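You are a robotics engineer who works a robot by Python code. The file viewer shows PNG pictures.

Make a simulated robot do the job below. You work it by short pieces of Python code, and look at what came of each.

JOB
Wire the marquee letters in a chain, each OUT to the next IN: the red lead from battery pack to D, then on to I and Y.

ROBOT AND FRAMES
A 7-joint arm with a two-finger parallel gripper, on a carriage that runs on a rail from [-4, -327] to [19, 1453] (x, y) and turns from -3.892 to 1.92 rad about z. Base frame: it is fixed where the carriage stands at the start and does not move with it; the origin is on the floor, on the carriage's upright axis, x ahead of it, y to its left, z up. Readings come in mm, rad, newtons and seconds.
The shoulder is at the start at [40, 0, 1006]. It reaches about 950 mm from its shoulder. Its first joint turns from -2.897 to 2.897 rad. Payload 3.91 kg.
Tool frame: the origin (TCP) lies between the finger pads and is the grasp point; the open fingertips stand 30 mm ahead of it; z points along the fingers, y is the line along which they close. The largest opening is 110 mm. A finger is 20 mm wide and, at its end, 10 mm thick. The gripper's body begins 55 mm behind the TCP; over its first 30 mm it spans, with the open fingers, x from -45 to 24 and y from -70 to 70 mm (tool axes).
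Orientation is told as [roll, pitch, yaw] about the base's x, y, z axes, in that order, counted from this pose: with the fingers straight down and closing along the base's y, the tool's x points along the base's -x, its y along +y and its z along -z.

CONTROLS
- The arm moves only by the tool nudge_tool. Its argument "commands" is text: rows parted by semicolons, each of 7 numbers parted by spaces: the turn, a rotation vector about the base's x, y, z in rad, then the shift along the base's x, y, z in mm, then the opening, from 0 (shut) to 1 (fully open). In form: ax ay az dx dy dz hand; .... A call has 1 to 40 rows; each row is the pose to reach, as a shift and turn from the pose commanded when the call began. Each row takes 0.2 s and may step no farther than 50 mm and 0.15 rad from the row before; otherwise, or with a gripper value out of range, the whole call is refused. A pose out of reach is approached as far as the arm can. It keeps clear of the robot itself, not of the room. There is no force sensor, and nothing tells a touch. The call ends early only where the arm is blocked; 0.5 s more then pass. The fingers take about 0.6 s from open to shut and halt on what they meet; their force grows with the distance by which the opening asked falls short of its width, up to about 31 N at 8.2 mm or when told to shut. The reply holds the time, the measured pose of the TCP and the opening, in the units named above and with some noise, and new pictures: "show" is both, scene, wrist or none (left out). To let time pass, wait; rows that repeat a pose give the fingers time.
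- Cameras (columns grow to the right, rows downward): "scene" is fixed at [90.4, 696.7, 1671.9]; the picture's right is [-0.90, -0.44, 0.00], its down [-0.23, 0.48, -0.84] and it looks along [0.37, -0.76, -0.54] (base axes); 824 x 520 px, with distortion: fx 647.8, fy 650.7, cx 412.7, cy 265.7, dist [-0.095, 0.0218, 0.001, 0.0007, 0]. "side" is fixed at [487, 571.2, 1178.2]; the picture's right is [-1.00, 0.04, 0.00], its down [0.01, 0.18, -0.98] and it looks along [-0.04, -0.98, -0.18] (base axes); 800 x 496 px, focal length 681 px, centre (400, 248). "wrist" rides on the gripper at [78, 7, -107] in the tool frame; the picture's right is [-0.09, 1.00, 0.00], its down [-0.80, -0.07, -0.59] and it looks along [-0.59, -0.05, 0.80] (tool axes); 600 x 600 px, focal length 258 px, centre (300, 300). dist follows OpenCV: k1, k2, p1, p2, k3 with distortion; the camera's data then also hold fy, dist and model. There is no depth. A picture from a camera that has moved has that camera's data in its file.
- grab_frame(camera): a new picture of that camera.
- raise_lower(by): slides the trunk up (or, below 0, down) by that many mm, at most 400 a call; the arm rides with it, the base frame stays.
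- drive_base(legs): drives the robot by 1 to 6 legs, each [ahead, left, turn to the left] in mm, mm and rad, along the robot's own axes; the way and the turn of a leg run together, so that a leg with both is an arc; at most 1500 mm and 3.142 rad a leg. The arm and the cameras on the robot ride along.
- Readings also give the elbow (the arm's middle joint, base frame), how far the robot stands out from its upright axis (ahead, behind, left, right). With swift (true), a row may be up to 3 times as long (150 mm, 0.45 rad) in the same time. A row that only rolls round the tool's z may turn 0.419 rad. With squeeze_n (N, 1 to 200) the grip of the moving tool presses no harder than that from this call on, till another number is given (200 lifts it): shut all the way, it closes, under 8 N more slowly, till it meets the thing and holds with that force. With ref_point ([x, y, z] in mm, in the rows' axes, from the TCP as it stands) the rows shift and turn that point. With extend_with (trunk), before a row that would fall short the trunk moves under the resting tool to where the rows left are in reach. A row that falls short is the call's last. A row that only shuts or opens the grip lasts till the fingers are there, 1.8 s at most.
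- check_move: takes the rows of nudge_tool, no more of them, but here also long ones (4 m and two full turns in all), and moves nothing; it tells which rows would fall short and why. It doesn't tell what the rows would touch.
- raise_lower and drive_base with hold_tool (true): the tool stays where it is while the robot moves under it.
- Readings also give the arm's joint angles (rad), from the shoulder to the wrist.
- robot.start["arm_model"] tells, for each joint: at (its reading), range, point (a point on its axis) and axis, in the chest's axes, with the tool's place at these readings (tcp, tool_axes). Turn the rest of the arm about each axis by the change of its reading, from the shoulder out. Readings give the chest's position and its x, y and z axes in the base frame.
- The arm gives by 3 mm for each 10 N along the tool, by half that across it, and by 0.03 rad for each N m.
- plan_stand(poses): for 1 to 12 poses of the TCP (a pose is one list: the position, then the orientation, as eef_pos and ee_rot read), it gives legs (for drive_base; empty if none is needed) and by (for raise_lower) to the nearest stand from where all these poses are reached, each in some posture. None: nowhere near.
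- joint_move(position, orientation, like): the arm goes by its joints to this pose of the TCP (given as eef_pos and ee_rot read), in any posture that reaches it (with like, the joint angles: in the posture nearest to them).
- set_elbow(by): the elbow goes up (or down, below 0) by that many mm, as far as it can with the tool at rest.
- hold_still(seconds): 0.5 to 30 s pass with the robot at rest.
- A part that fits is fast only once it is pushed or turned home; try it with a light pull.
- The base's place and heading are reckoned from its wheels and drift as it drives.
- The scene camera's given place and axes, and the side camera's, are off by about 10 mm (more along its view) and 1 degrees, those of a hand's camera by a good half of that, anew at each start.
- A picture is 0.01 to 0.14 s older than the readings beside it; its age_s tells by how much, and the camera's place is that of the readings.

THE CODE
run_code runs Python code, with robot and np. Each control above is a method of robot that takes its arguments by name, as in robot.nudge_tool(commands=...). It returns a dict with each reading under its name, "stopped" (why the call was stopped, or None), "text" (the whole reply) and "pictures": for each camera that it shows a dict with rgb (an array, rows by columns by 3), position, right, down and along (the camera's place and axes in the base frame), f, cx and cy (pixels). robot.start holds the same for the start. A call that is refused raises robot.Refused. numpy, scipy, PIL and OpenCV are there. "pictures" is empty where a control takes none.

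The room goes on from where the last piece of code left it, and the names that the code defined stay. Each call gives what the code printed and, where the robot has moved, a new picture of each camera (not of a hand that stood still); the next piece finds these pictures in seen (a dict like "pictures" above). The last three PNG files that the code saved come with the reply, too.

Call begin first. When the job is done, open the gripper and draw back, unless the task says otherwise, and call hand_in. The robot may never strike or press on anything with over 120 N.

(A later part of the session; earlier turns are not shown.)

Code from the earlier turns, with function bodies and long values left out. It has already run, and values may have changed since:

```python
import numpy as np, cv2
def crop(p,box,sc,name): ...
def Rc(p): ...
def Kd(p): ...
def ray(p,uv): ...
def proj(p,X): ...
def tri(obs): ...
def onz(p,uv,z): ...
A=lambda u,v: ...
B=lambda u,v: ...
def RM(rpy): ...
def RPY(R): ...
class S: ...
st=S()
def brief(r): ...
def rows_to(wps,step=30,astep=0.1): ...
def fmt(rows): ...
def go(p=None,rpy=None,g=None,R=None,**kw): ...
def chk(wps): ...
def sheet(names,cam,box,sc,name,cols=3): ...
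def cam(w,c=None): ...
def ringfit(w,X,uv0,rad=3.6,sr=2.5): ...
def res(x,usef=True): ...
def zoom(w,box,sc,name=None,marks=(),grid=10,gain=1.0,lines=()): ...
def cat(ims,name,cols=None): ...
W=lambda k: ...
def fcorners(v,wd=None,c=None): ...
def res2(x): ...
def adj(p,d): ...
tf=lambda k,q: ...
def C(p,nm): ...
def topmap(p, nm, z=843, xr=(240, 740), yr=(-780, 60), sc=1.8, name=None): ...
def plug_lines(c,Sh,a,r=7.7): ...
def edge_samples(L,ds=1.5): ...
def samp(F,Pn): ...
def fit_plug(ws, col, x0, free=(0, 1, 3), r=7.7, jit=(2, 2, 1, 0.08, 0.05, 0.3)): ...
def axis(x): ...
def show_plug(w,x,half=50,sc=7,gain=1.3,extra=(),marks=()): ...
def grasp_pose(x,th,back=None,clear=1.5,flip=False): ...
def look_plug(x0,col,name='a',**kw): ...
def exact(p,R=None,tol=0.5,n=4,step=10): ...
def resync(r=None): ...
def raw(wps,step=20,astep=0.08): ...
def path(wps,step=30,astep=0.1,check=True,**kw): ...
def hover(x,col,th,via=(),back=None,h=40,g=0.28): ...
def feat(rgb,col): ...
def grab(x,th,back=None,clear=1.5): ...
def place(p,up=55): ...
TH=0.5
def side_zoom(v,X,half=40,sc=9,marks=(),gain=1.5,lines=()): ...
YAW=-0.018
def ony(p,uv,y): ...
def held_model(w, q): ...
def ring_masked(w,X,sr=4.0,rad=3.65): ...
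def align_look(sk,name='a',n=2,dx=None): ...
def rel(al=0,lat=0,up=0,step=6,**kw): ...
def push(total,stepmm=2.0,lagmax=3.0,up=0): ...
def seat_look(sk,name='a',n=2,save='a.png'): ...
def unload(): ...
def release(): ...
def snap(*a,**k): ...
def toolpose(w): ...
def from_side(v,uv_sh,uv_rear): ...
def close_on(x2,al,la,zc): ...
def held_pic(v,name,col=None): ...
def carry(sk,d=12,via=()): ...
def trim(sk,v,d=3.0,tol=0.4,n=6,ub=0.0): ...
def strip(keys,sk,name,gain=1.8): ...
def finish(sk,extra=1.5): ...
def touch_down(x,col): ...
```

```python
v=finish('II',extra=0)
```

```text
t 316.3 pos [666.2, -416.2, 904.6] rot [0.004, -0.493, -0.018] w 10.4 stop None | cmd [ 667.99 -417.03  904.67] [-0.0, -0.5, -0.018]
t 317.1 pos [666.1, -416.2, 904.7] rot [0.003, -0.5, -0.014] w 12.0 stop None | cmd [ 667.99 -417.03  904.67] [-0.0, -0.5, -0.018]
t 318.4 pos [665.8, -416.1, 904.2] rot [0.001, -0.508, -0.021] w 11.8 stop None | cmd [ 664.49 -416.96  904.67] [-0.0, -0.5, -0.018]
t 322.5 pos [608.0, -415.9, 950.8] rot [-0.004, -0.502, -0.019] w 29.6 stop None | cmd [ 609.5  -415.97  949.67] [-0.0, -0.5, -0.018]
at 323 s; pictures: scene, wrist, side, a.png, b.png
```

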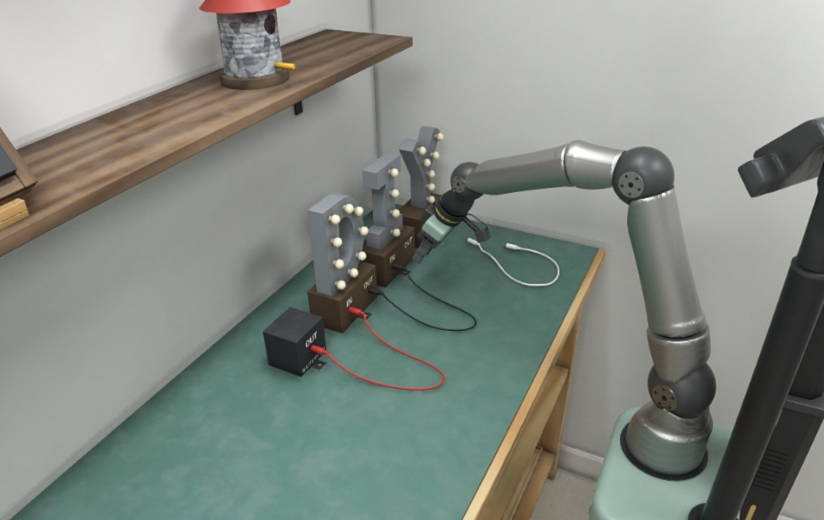

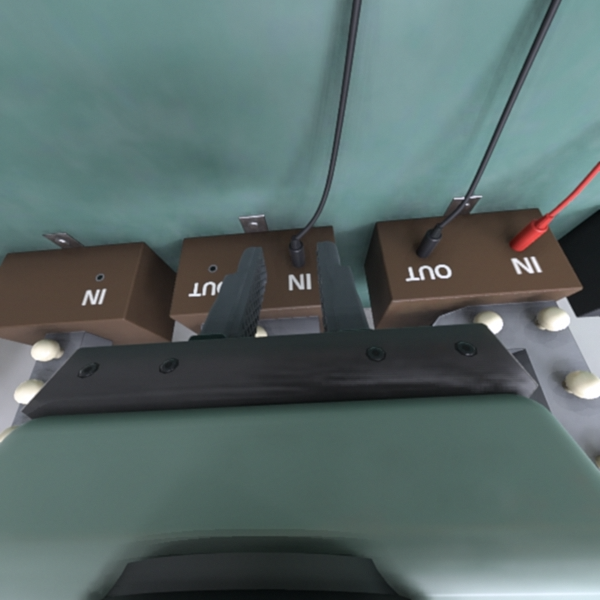

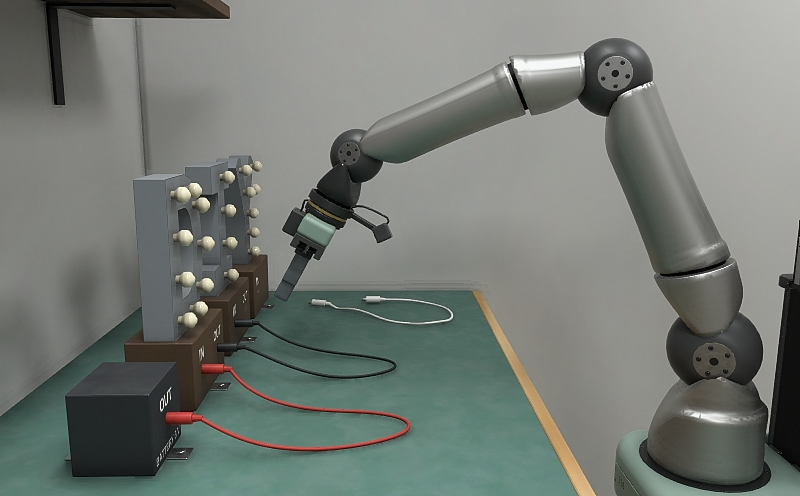

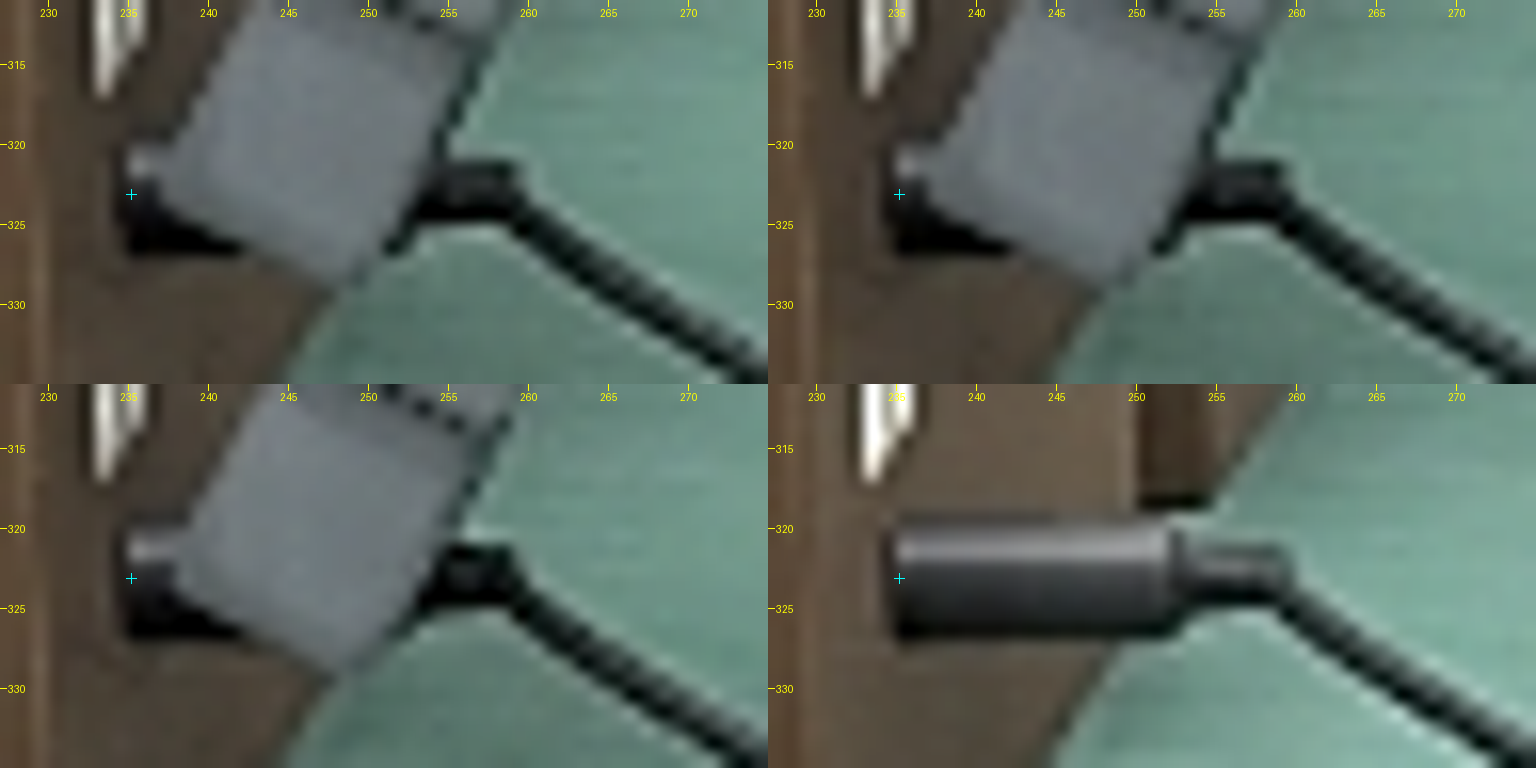

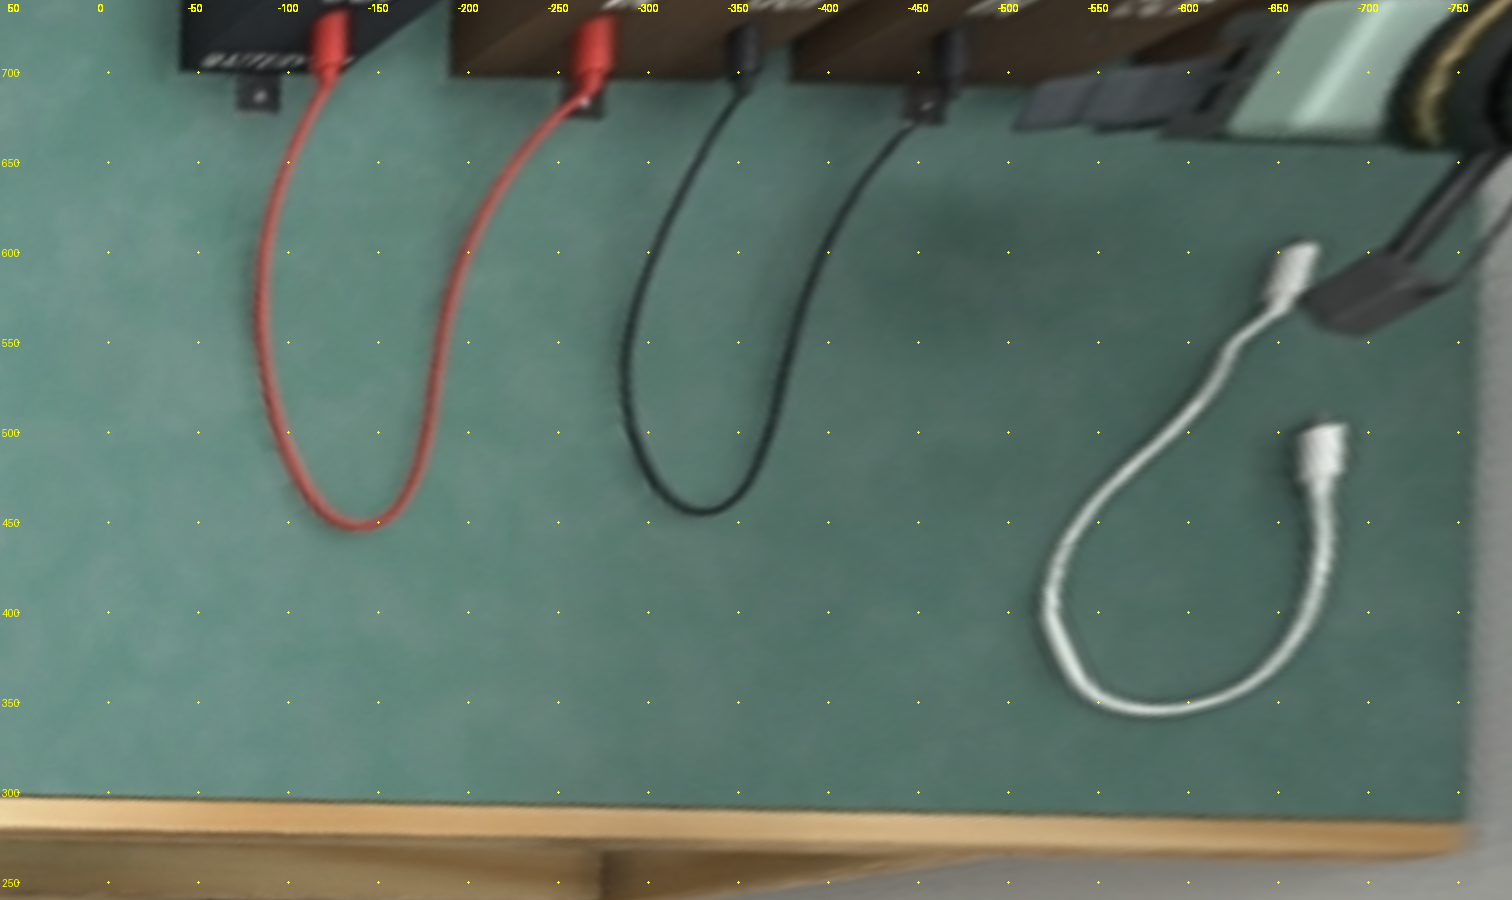

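```python
BACK=27.0
x=hover([602,-654,-0.15],'white',TH,back=BACK,g=0.26,via=[([570,-600,960],None,None)])
```

```text
t 325.3 pos [574.3, -649.7, 913.8] rot [0.003, -0.499, -0.149] w 29.0 stop None | cmd [ 575.3  -649.97  913.22] [0.0, -0.5, -0.15]
plug [ 601.93 -655.51  847.1 ] yaw -0.342 score 32.9
t 326.6 pos [574.5, -645.6, 891.1] rot [0.005, -0.502, -0.344] w 29.0 stop None | cmd [ 576.5  -646.44  889.22] [0.0, -0.5, -0.342]
plug [ 600.89 -655.37  847.1 ] yaw -0.343 score 35.5
[0.719, 0.527, 0.087, 1.504, 0.178, 0.642, -0.429]
at 327 s; pictures: scene, wrist, side, a.png
```

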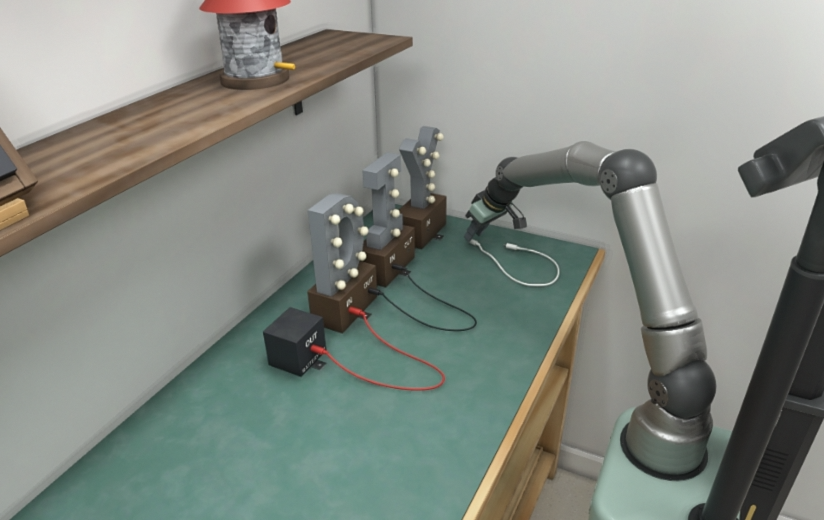

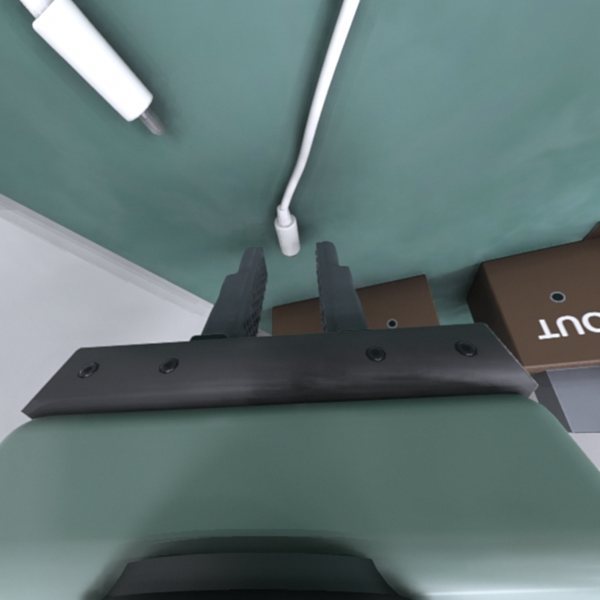

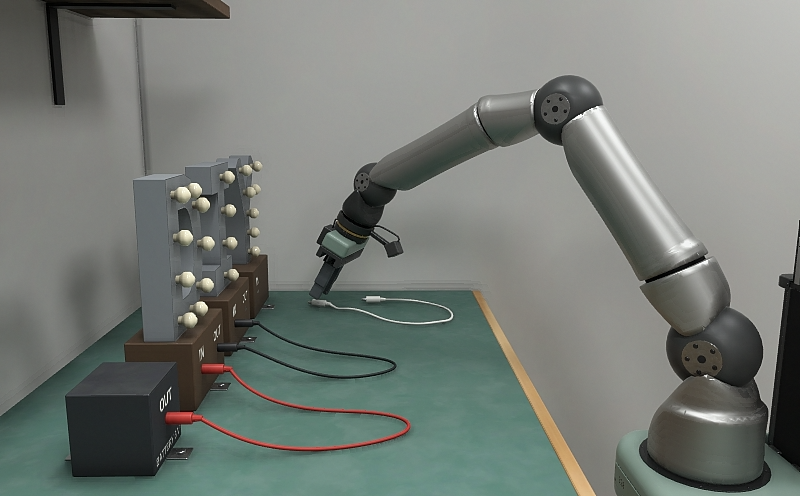

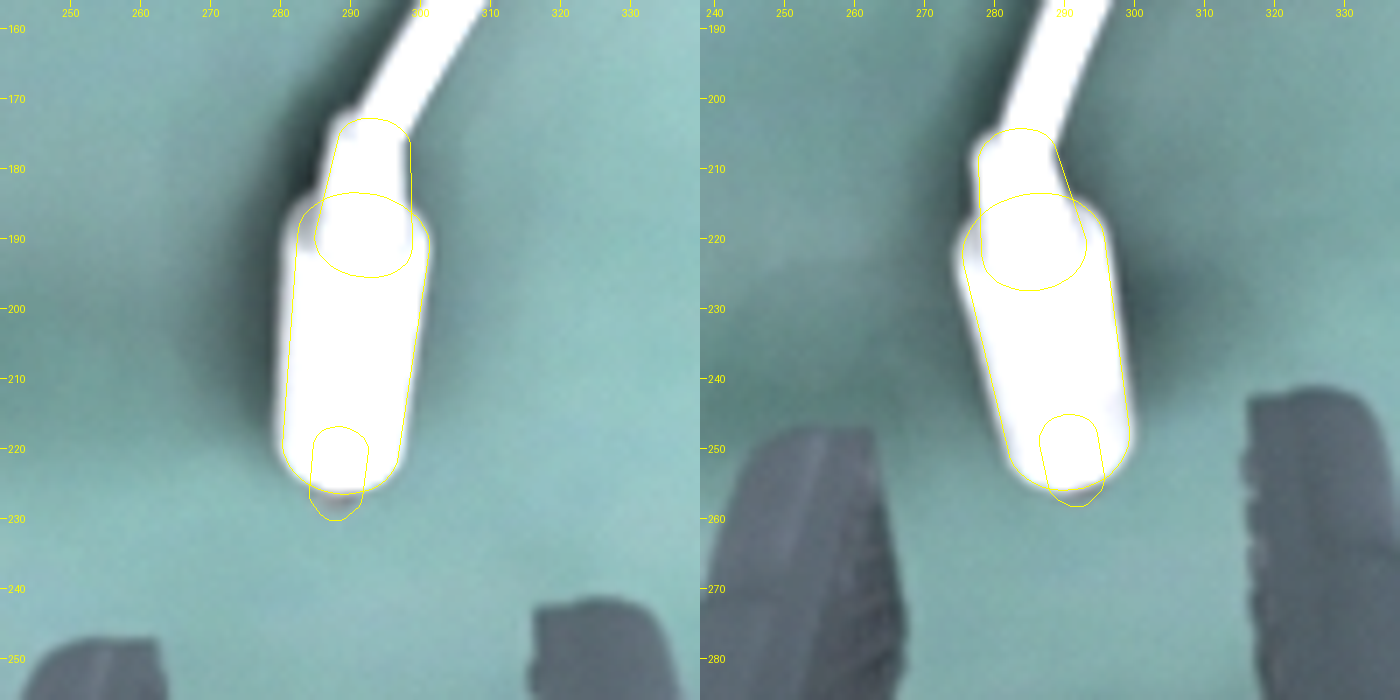

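```python
x2,al,la,zc,vp=touch_down(x,'white')
```

```text
cmd z, read z [(874.2, 873.3), (872.7, 872.5), (871.2, 871.9), (870.0, 871.0), (868.8, 871.0)]
in hand: along 27.0 lat -1.5 dyaw -0.002 score 33
at 330 s; pictures: scene, wrist, side, b.png
```

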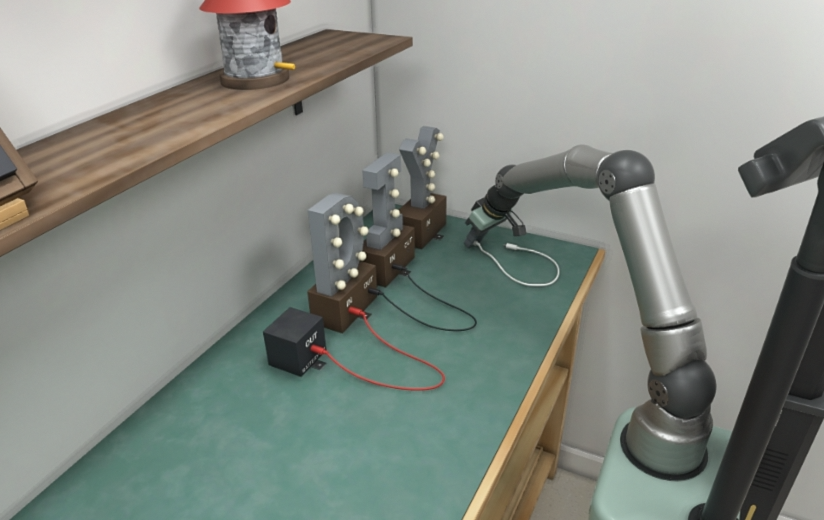

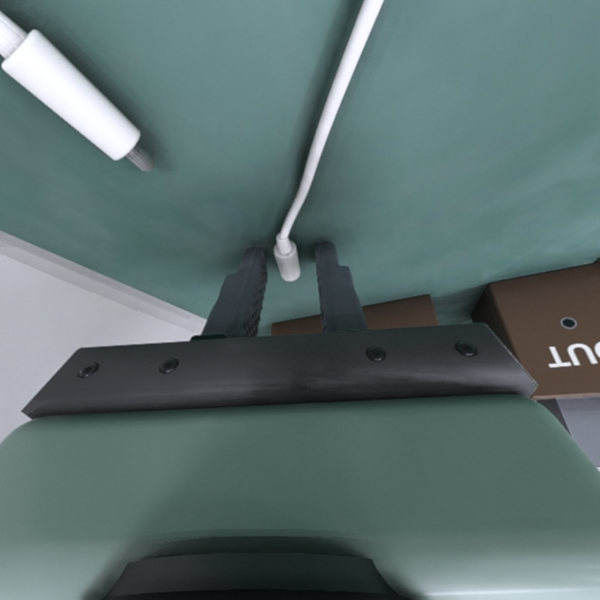

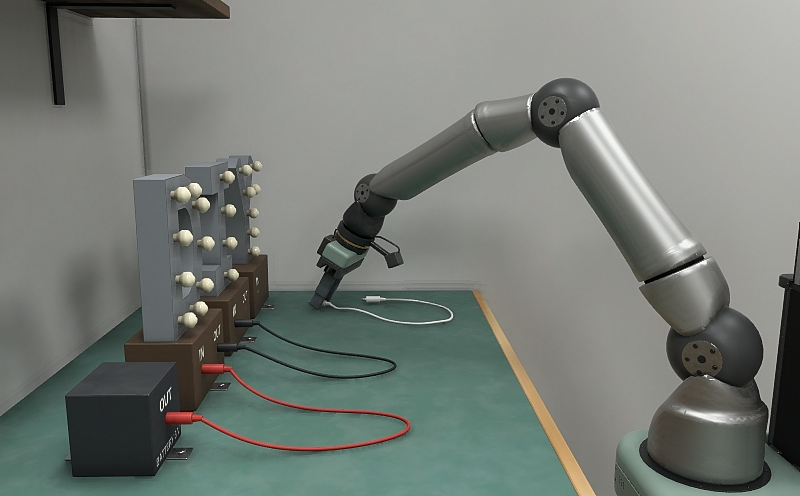

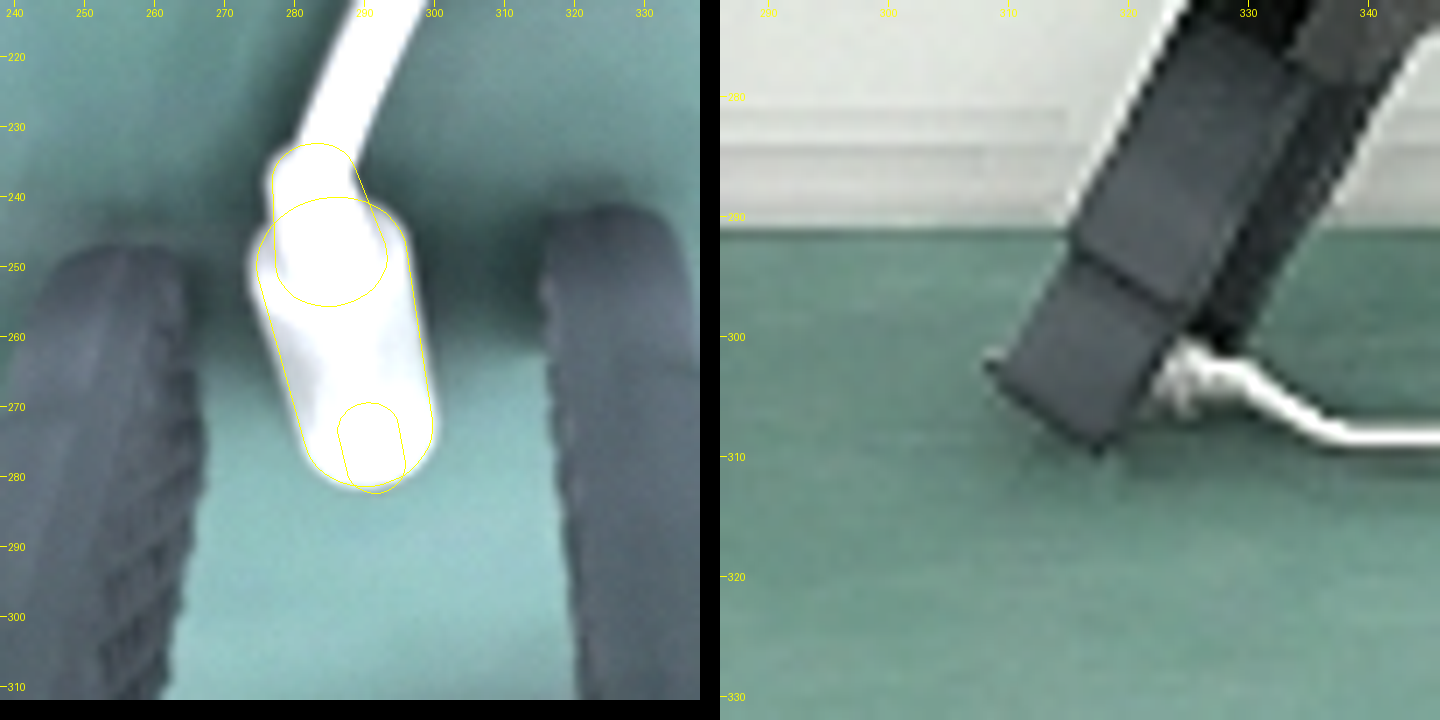

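```python
v=close_on(x2,26.6,la,870.5)
q=np.array([28.0,-0.1,-24.3,0,0])
path([(st.p+[0,0,25],None,None),([540,-610,970],RM([0,-TH,-0.2]),None),([530,-530,990],RM([0,-TH,YAW]),None),([580,-497,950],None,None)],step=12,astep=0.06)
v=snap('a',('wrist','scene','side')); topmap(v['scene'],'scene',name='a.png'); held_pic(v,'b.png')
```

```text
t 330.9 pos [574.3, -645.4, 871.3] rot [0.001, -0.501, -0.34] w 28.9 stop None | cmd [ 575.36 -645.75  871.1 ] [-0.0, -0.5, -0.343]
t 331.7 pos [574.1, -645.7, 871.3] rot [0.001, -0.499, -0.34] w 11.3 stop None | cmd [ 575.36 -645.75  871.1 ] [-0.0, -0.5, -0.343]
t 337.8 pos [579.3, -496.8, 949.5] rot [-0.001, -0.504, -0.022] w 11.2 stop None | cmd [ 580. -497.  950.] [-0.0, -0.5, -0.018]
at 338 s; pictures: scene, wrist, side, a.png, b.png
```

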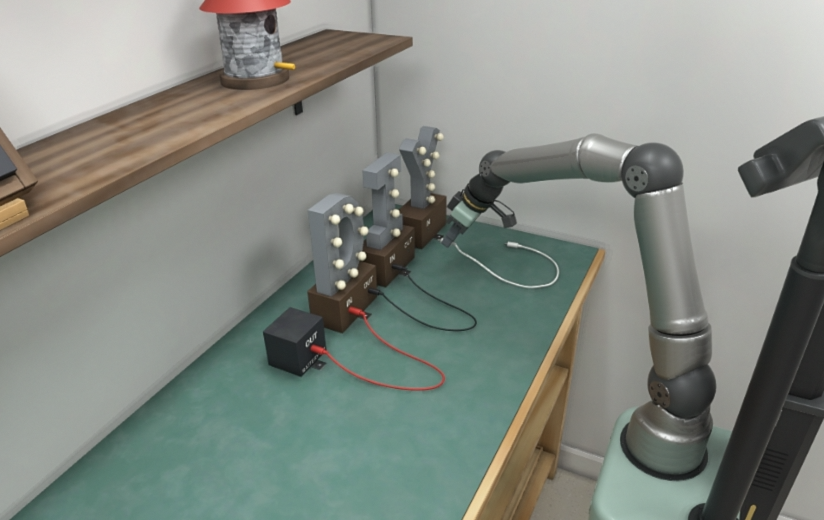

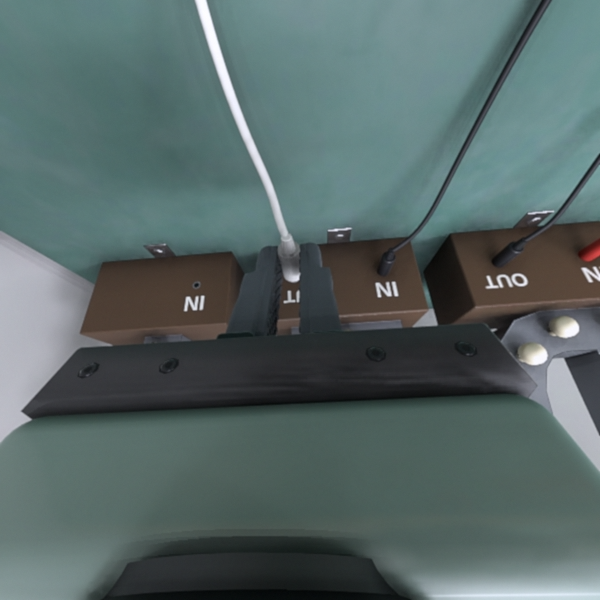

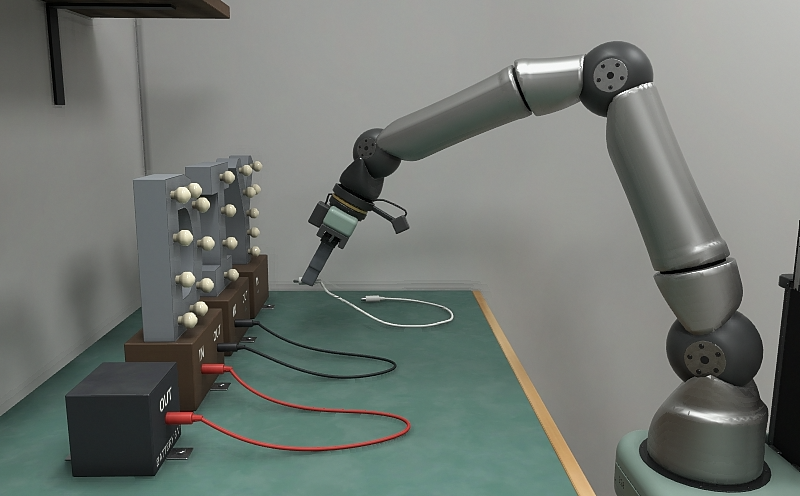

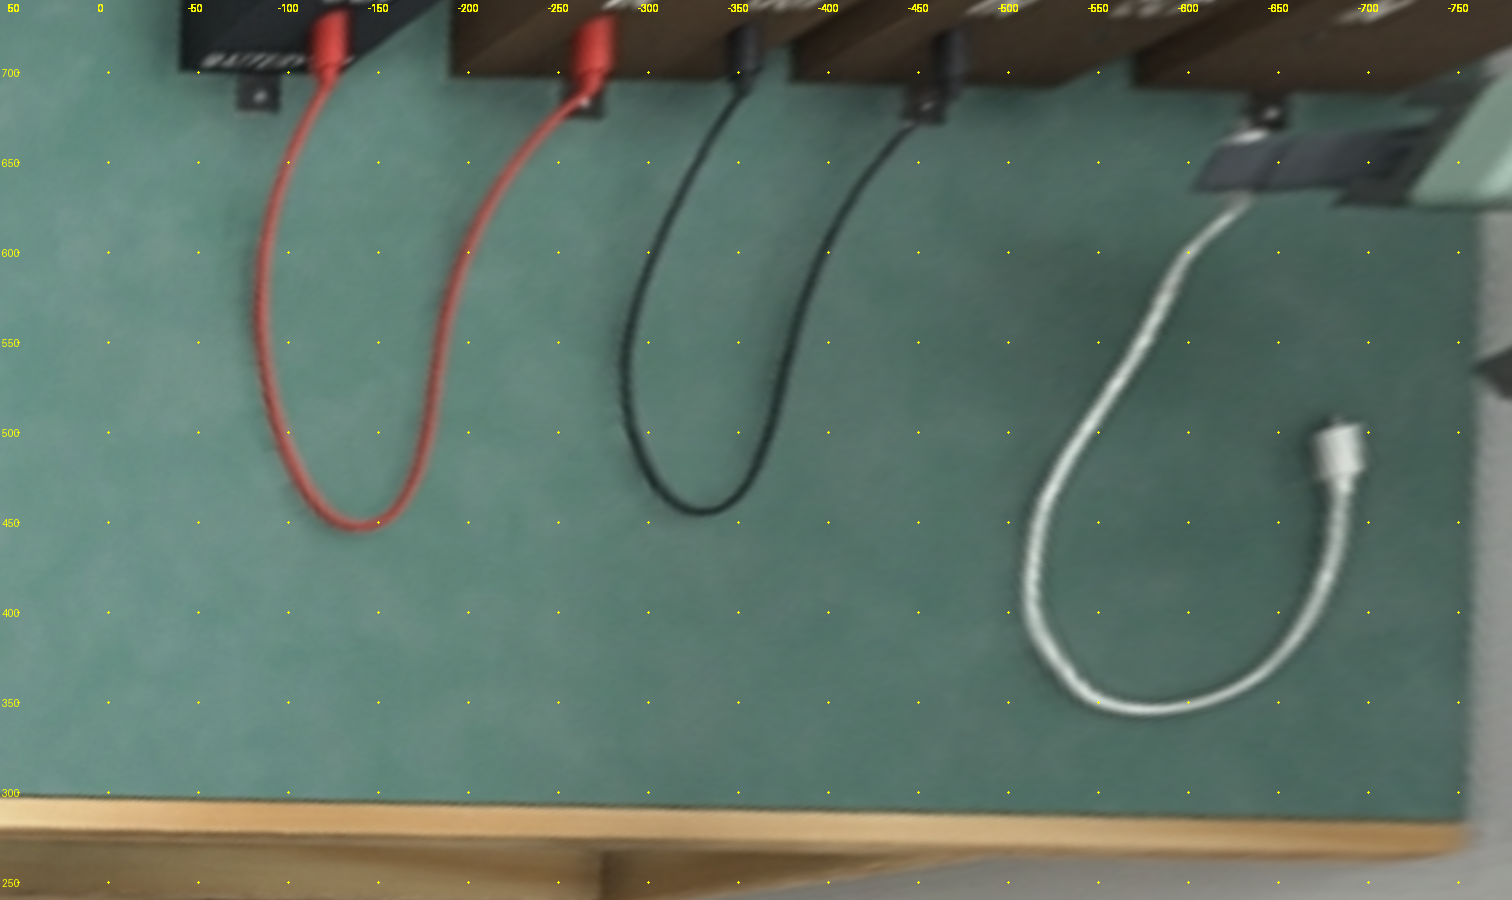

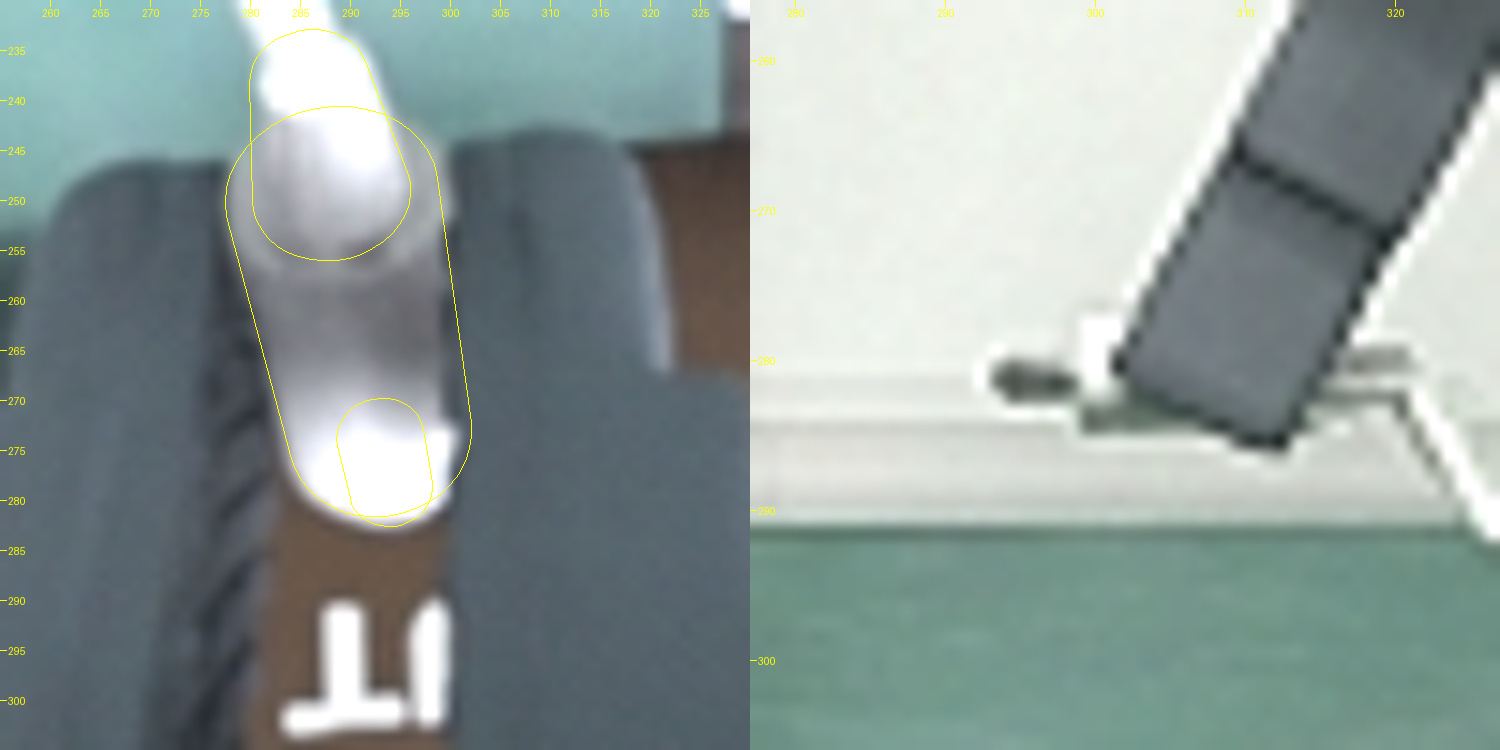

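```python
path([([575,-497,900],None,None),([575,-497,878],None,None)],step=8)
go([575,-497,872.2],step=3)
path([(None,None,0.16),(None,None,0.22),(None,None,0.27)],quiet=True)
path([(st.p+[-8,0,20],None,None),([540,-560,960],None,None)],step=15)
v=snap('a',('wrist','scene','side')); topmap(v['scene'],'scene',name='a.png')
o1,d1=ray(C(v['side'],'side'),(143,120)); o2,d2=ray(C(v['scene'],'scene'),(377,110))
t=np.linalg.solve(np.c_[d1[:2],-d2[:2]],(o2-o1)[:2]); print('room corner',o1+d1*t[0])
print('bench end',onz(C(v['side'],'side'),(350,291),839),onz(C(v['side'],'side'),(440,291),839))
```

```text
t 342.5 pos [574.3, -496.4, 878.1] rot [-0.001, -0.504, -0.022] w 11.2 stop None | cmd [ 575. -497.  878.] [-0.0, -0.5, -0.018]
t 343.1 pos [574.2, -496.5, 871.5] rot [-0.001, -0.502, -0.02] w 11.2 stop None | cmd [ 575.  -497.   872.2] [-0.0, -0.5, -0.018]
t 346.8 pos [539.3, -558.4, 958.4] rot [-0.001, -0.504, -0.02] w 29.9 stop None | cmd [ 540. -560.  960.] [-0.0, -0.5, -0.018]
room corner [ 938.37 -811.8  1181.11]
bench end [ 531.41 -765.65  839.  ] [ 348.01 -758.47  839.  ]
at 347 s; pictures: scene, wrist, side, a.png
```

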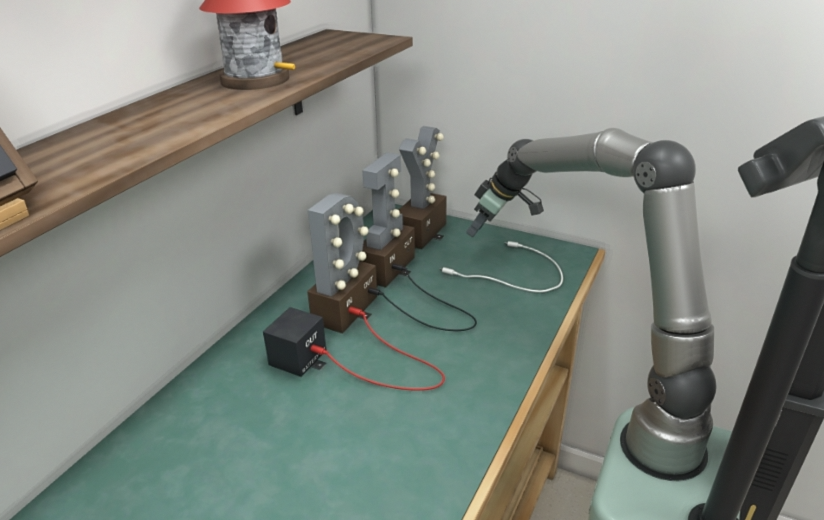

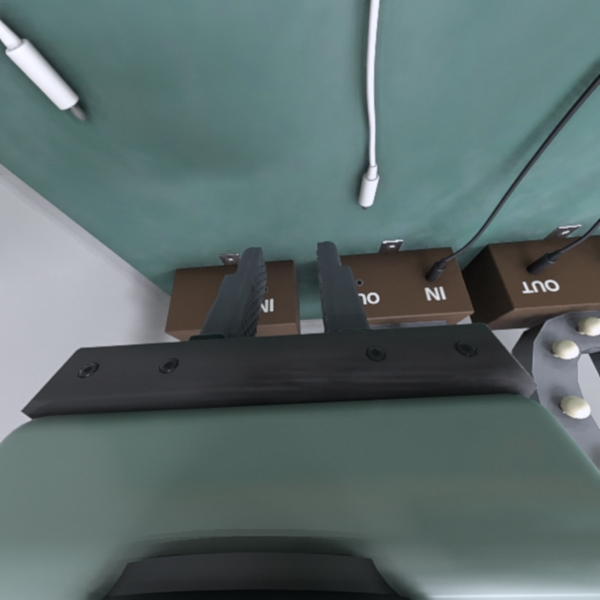

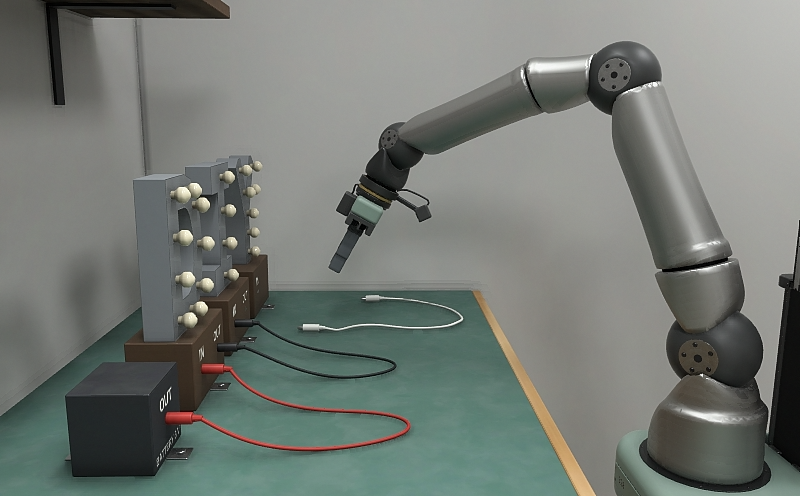

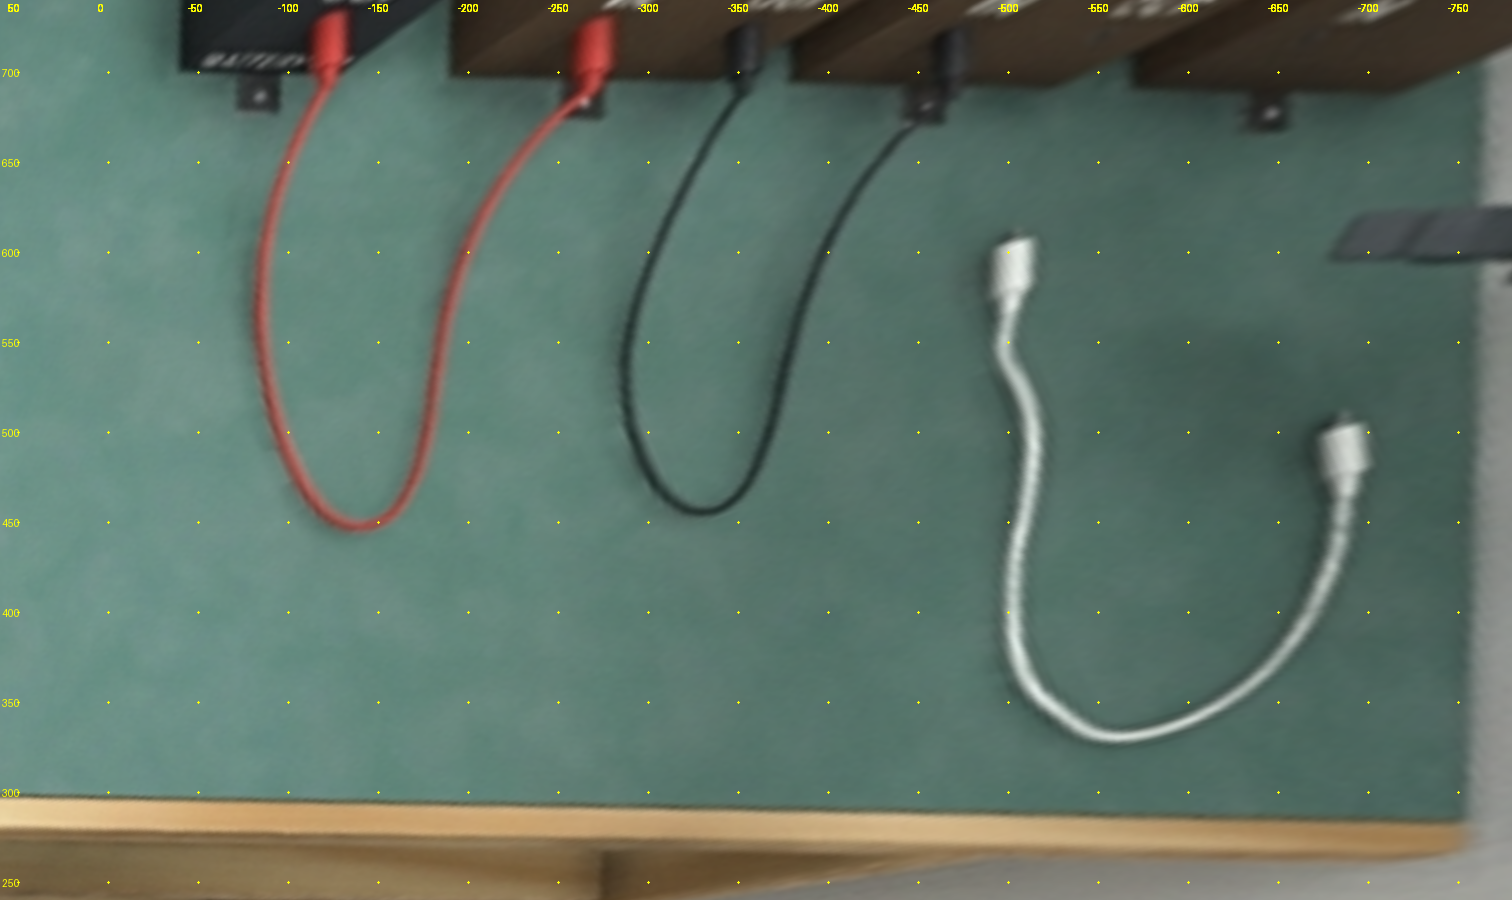

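```python
x=hover([502,-679,0.08],'white',0,via=[([500,-640,960],RM([0,0,0]),None)],g=0.26)
print(x)
assert x[1]>-690 and abs(x[3])<0.3
v=grab(x,0)
assert 9<v['w']<13
path([(st.p+[0,0,40],None,None),([520,-630,950],RM([0,0,0]),None),([580,-595,910],None,None),([585,-595,885],None,None)],step=12,astep=0.08)
place([585,-595,873])
go([560,-540,960],[0,-TH,0])
v=snap('a',('wrist','scene','side')); topmap(v['scene'],'scene',name='b.png');
```

```text
t 349.5 pos [486.1, -680.8, 910.7] rot [0.0, 0.001, 0.078] w 29.0 stop None | cmd [ 489.04 -680.04  912.1 ] [0.0, 0.0, 0.08]
plug [ 501.66 -680.13  847.1 ] yaw 0.123 score 35.9
t 350.6 pos [487.8, -681.4, 886.3] rot [-0.004, 0.001, 0.123] w 29.0 stop None | cmd [ 488.76 -681.72  888.1 ] [0.0, 0.0, 0.123]
plug [ 501.96 -680.23  847.1 ] yaw 0.094 score 34.5
[0.798, 0.637, 0.093, 1.251, -0.059, 1.251, -0.824]
[ 501.96 -680.23  847.1     0.09    0.      5.8 ]
target [ 489.01 -681.45  872.1 ]
t 353.7 pos [488.5, -681.6, 871.5] rot [-0.002, 0.0, 0.099] w 29.0 stop None | cmd [ 488.83 -682.29  871.72] [0.0, 0.0, 0.094]
t 354.9 pos [488.5, -681.5, 871.8] rot [-0.004, 0.0, 0.099] w 11.3 stop None | cmd [ 488.83 -682.29  871.72] [0.0, 0.0, 0.094]
t 359.9 pos [584.0, -594.7, 885.0] rot [0.002, -0.005, 0.004] w 11.3 stop None | cmd [ 585. -595.  885.] [0.0, 0.0, 0.0]
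t 360.9 pos [584.1, -594.6, 871.5] rot [0.002, -0.005, 0.004] w 11.3 stop None | cmd [ 586.  -595.3  873. ] [0.0, 0.0, 0.0]
t 363.6 pos [584.8, -594.8, 927.5] rot [0.002, -0.005, 0.004] w 30.9 stop None | cmd [ 586.  -595.3  928. ] [0.0, 0.0, 0.0]
t 365.1 pos [560.1, -540.9, 958.8] rot [-0.002, -0.502, 0.001] w 30.9 stop None | cmd [ 560. -540.  960.] [0.0, -0.5, 0.0]
at 366 s; pictures: scene, wrist, side, a.png, b.png
```

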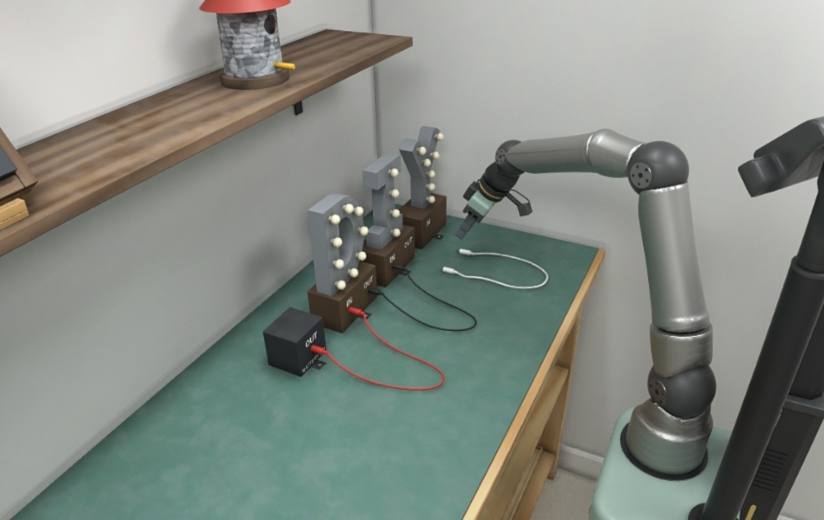

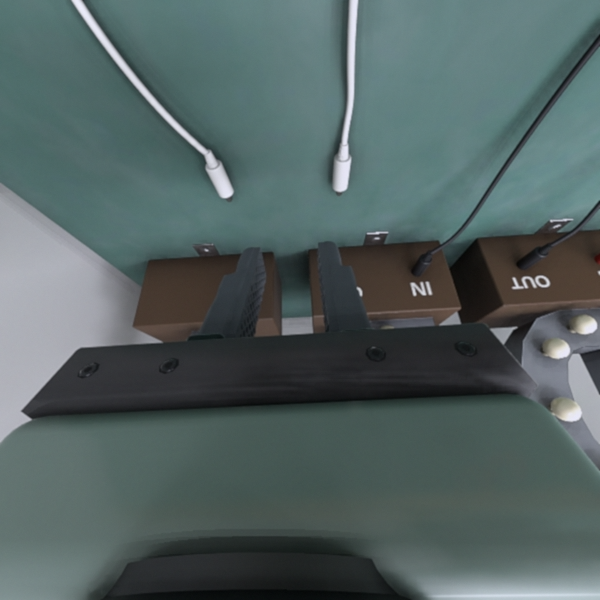

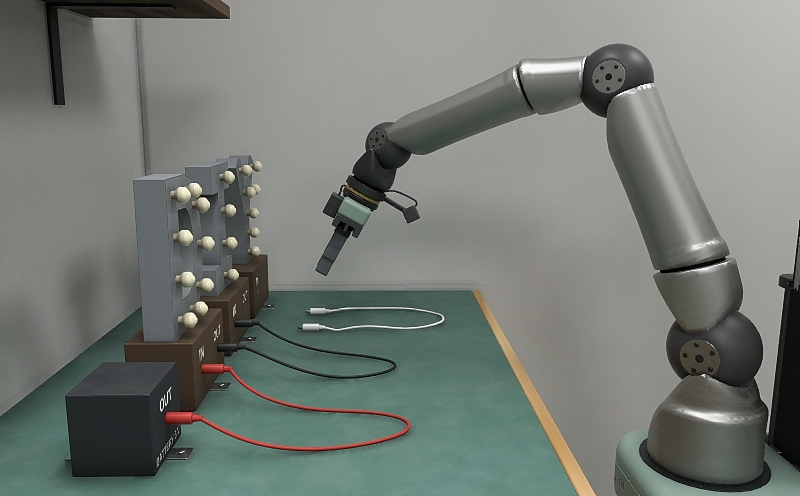

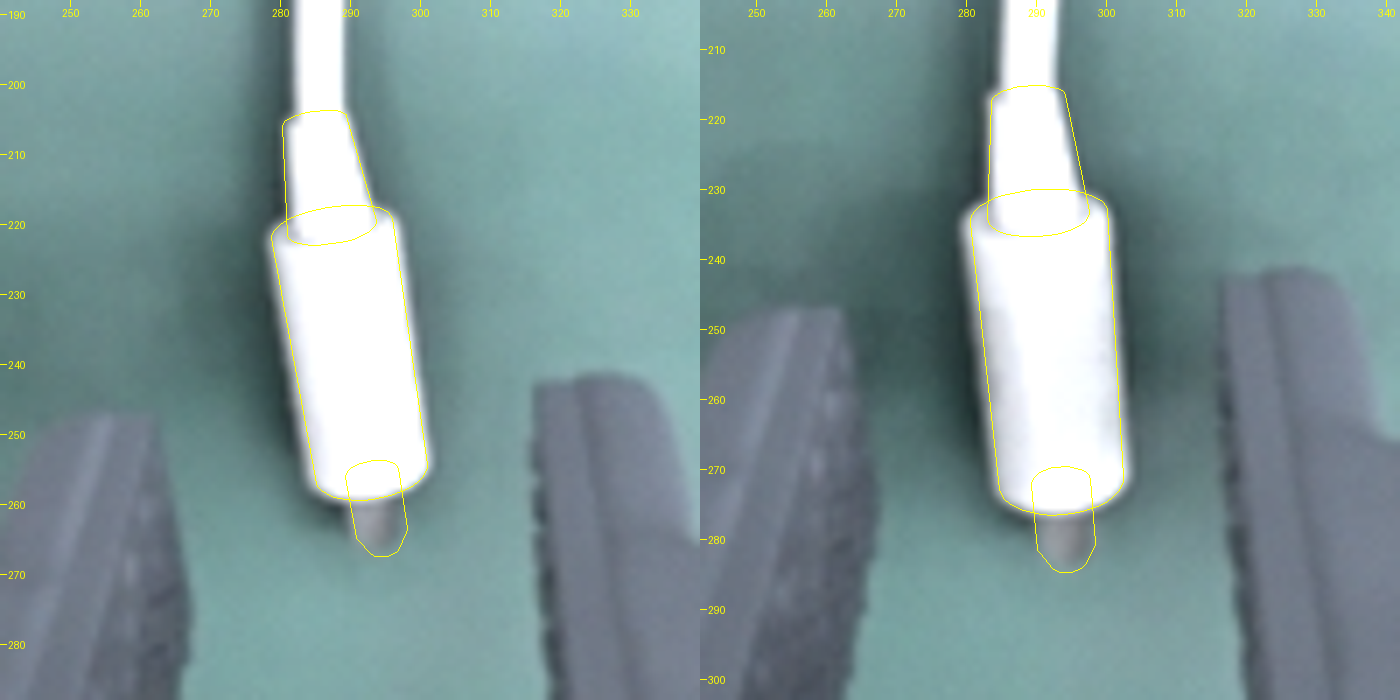

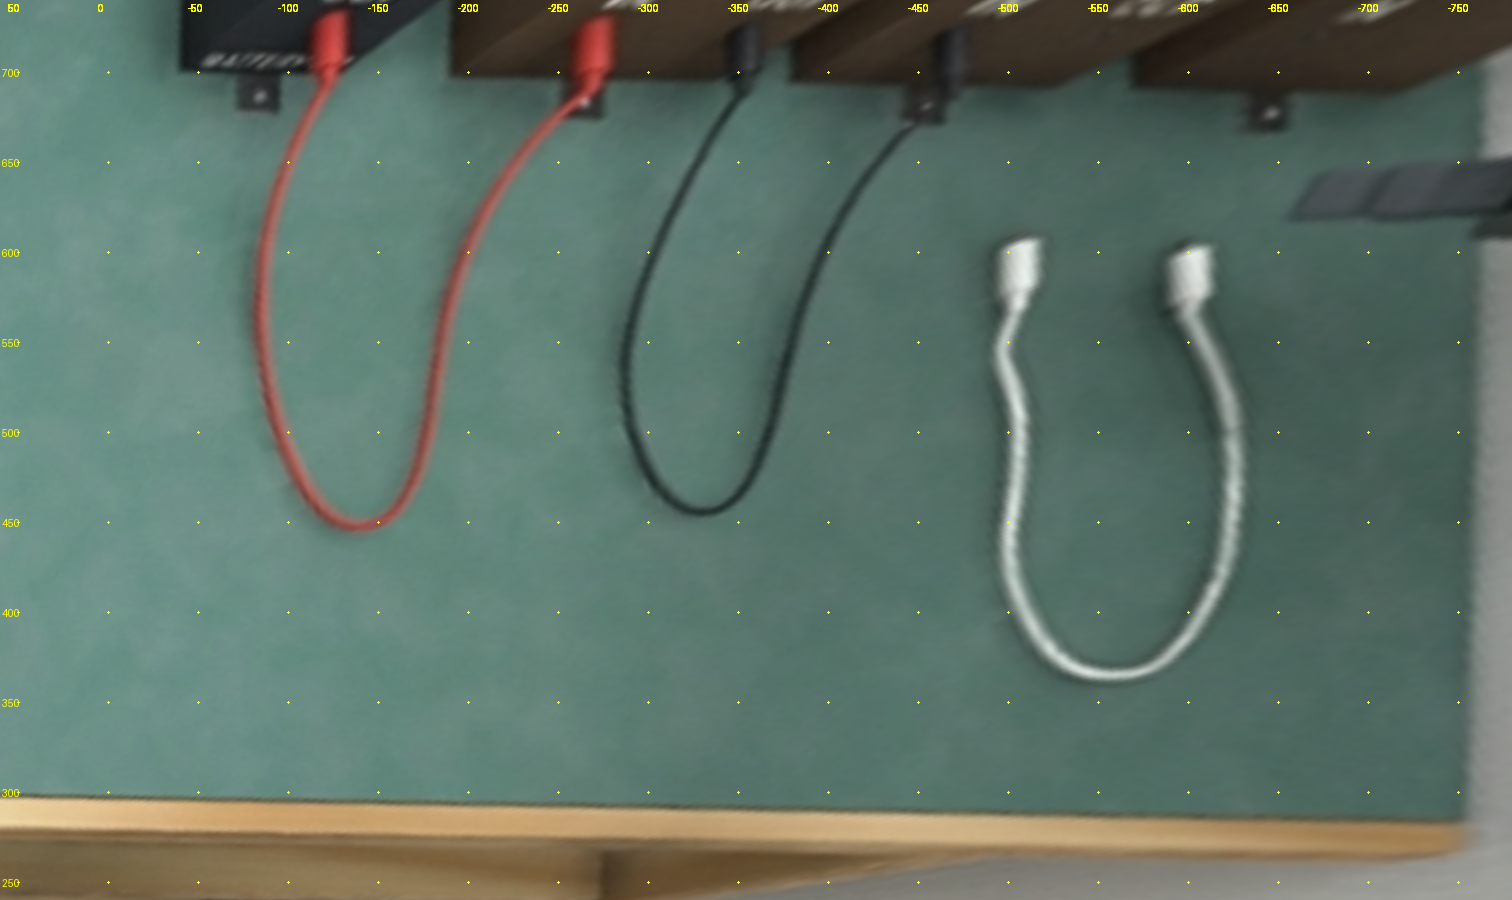

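```python
x=hover([603,-501,-0.03],'white',TH,back=BACK,g=0.26)
x2,al,la,zc,vp=touch_down(x,'white')
```

```text
t 366.7 pos [575.4, -500.2, 912.9] rot [-0.005, -0.502, -0.026] w 29.1 stop None | cmd [ 576.01 -500.19  913.22] [-0.0, -0.5, -0.03]
plug [ 603.  -501.   847.1] yaw -0.018 score 36.5
t 367.8 pos [574.9, -502.7, 888.7] rot [-0.003, -0.499, -0.017] w 29.1 stop None | cmd [ 576.   -500.52  889.22] [0.0, -0.5, -0.018]
plug [ 600.98 -501.45  847.1 ] yaw -0.025 score 34.7
[0.688, 0.372, 0.255, 1.763, 0.215, 0.572, -0.604]
cmd z, read z [(874.2, 874.1), (872.7, 874.7), (871.2, 871.3), (870.0, 871.3)]
in hand: along 28.8 lat -1.4 dyaw 0.029 score 32
at 372 s; pictures: scene, wrist, side, a.png, b.png
```

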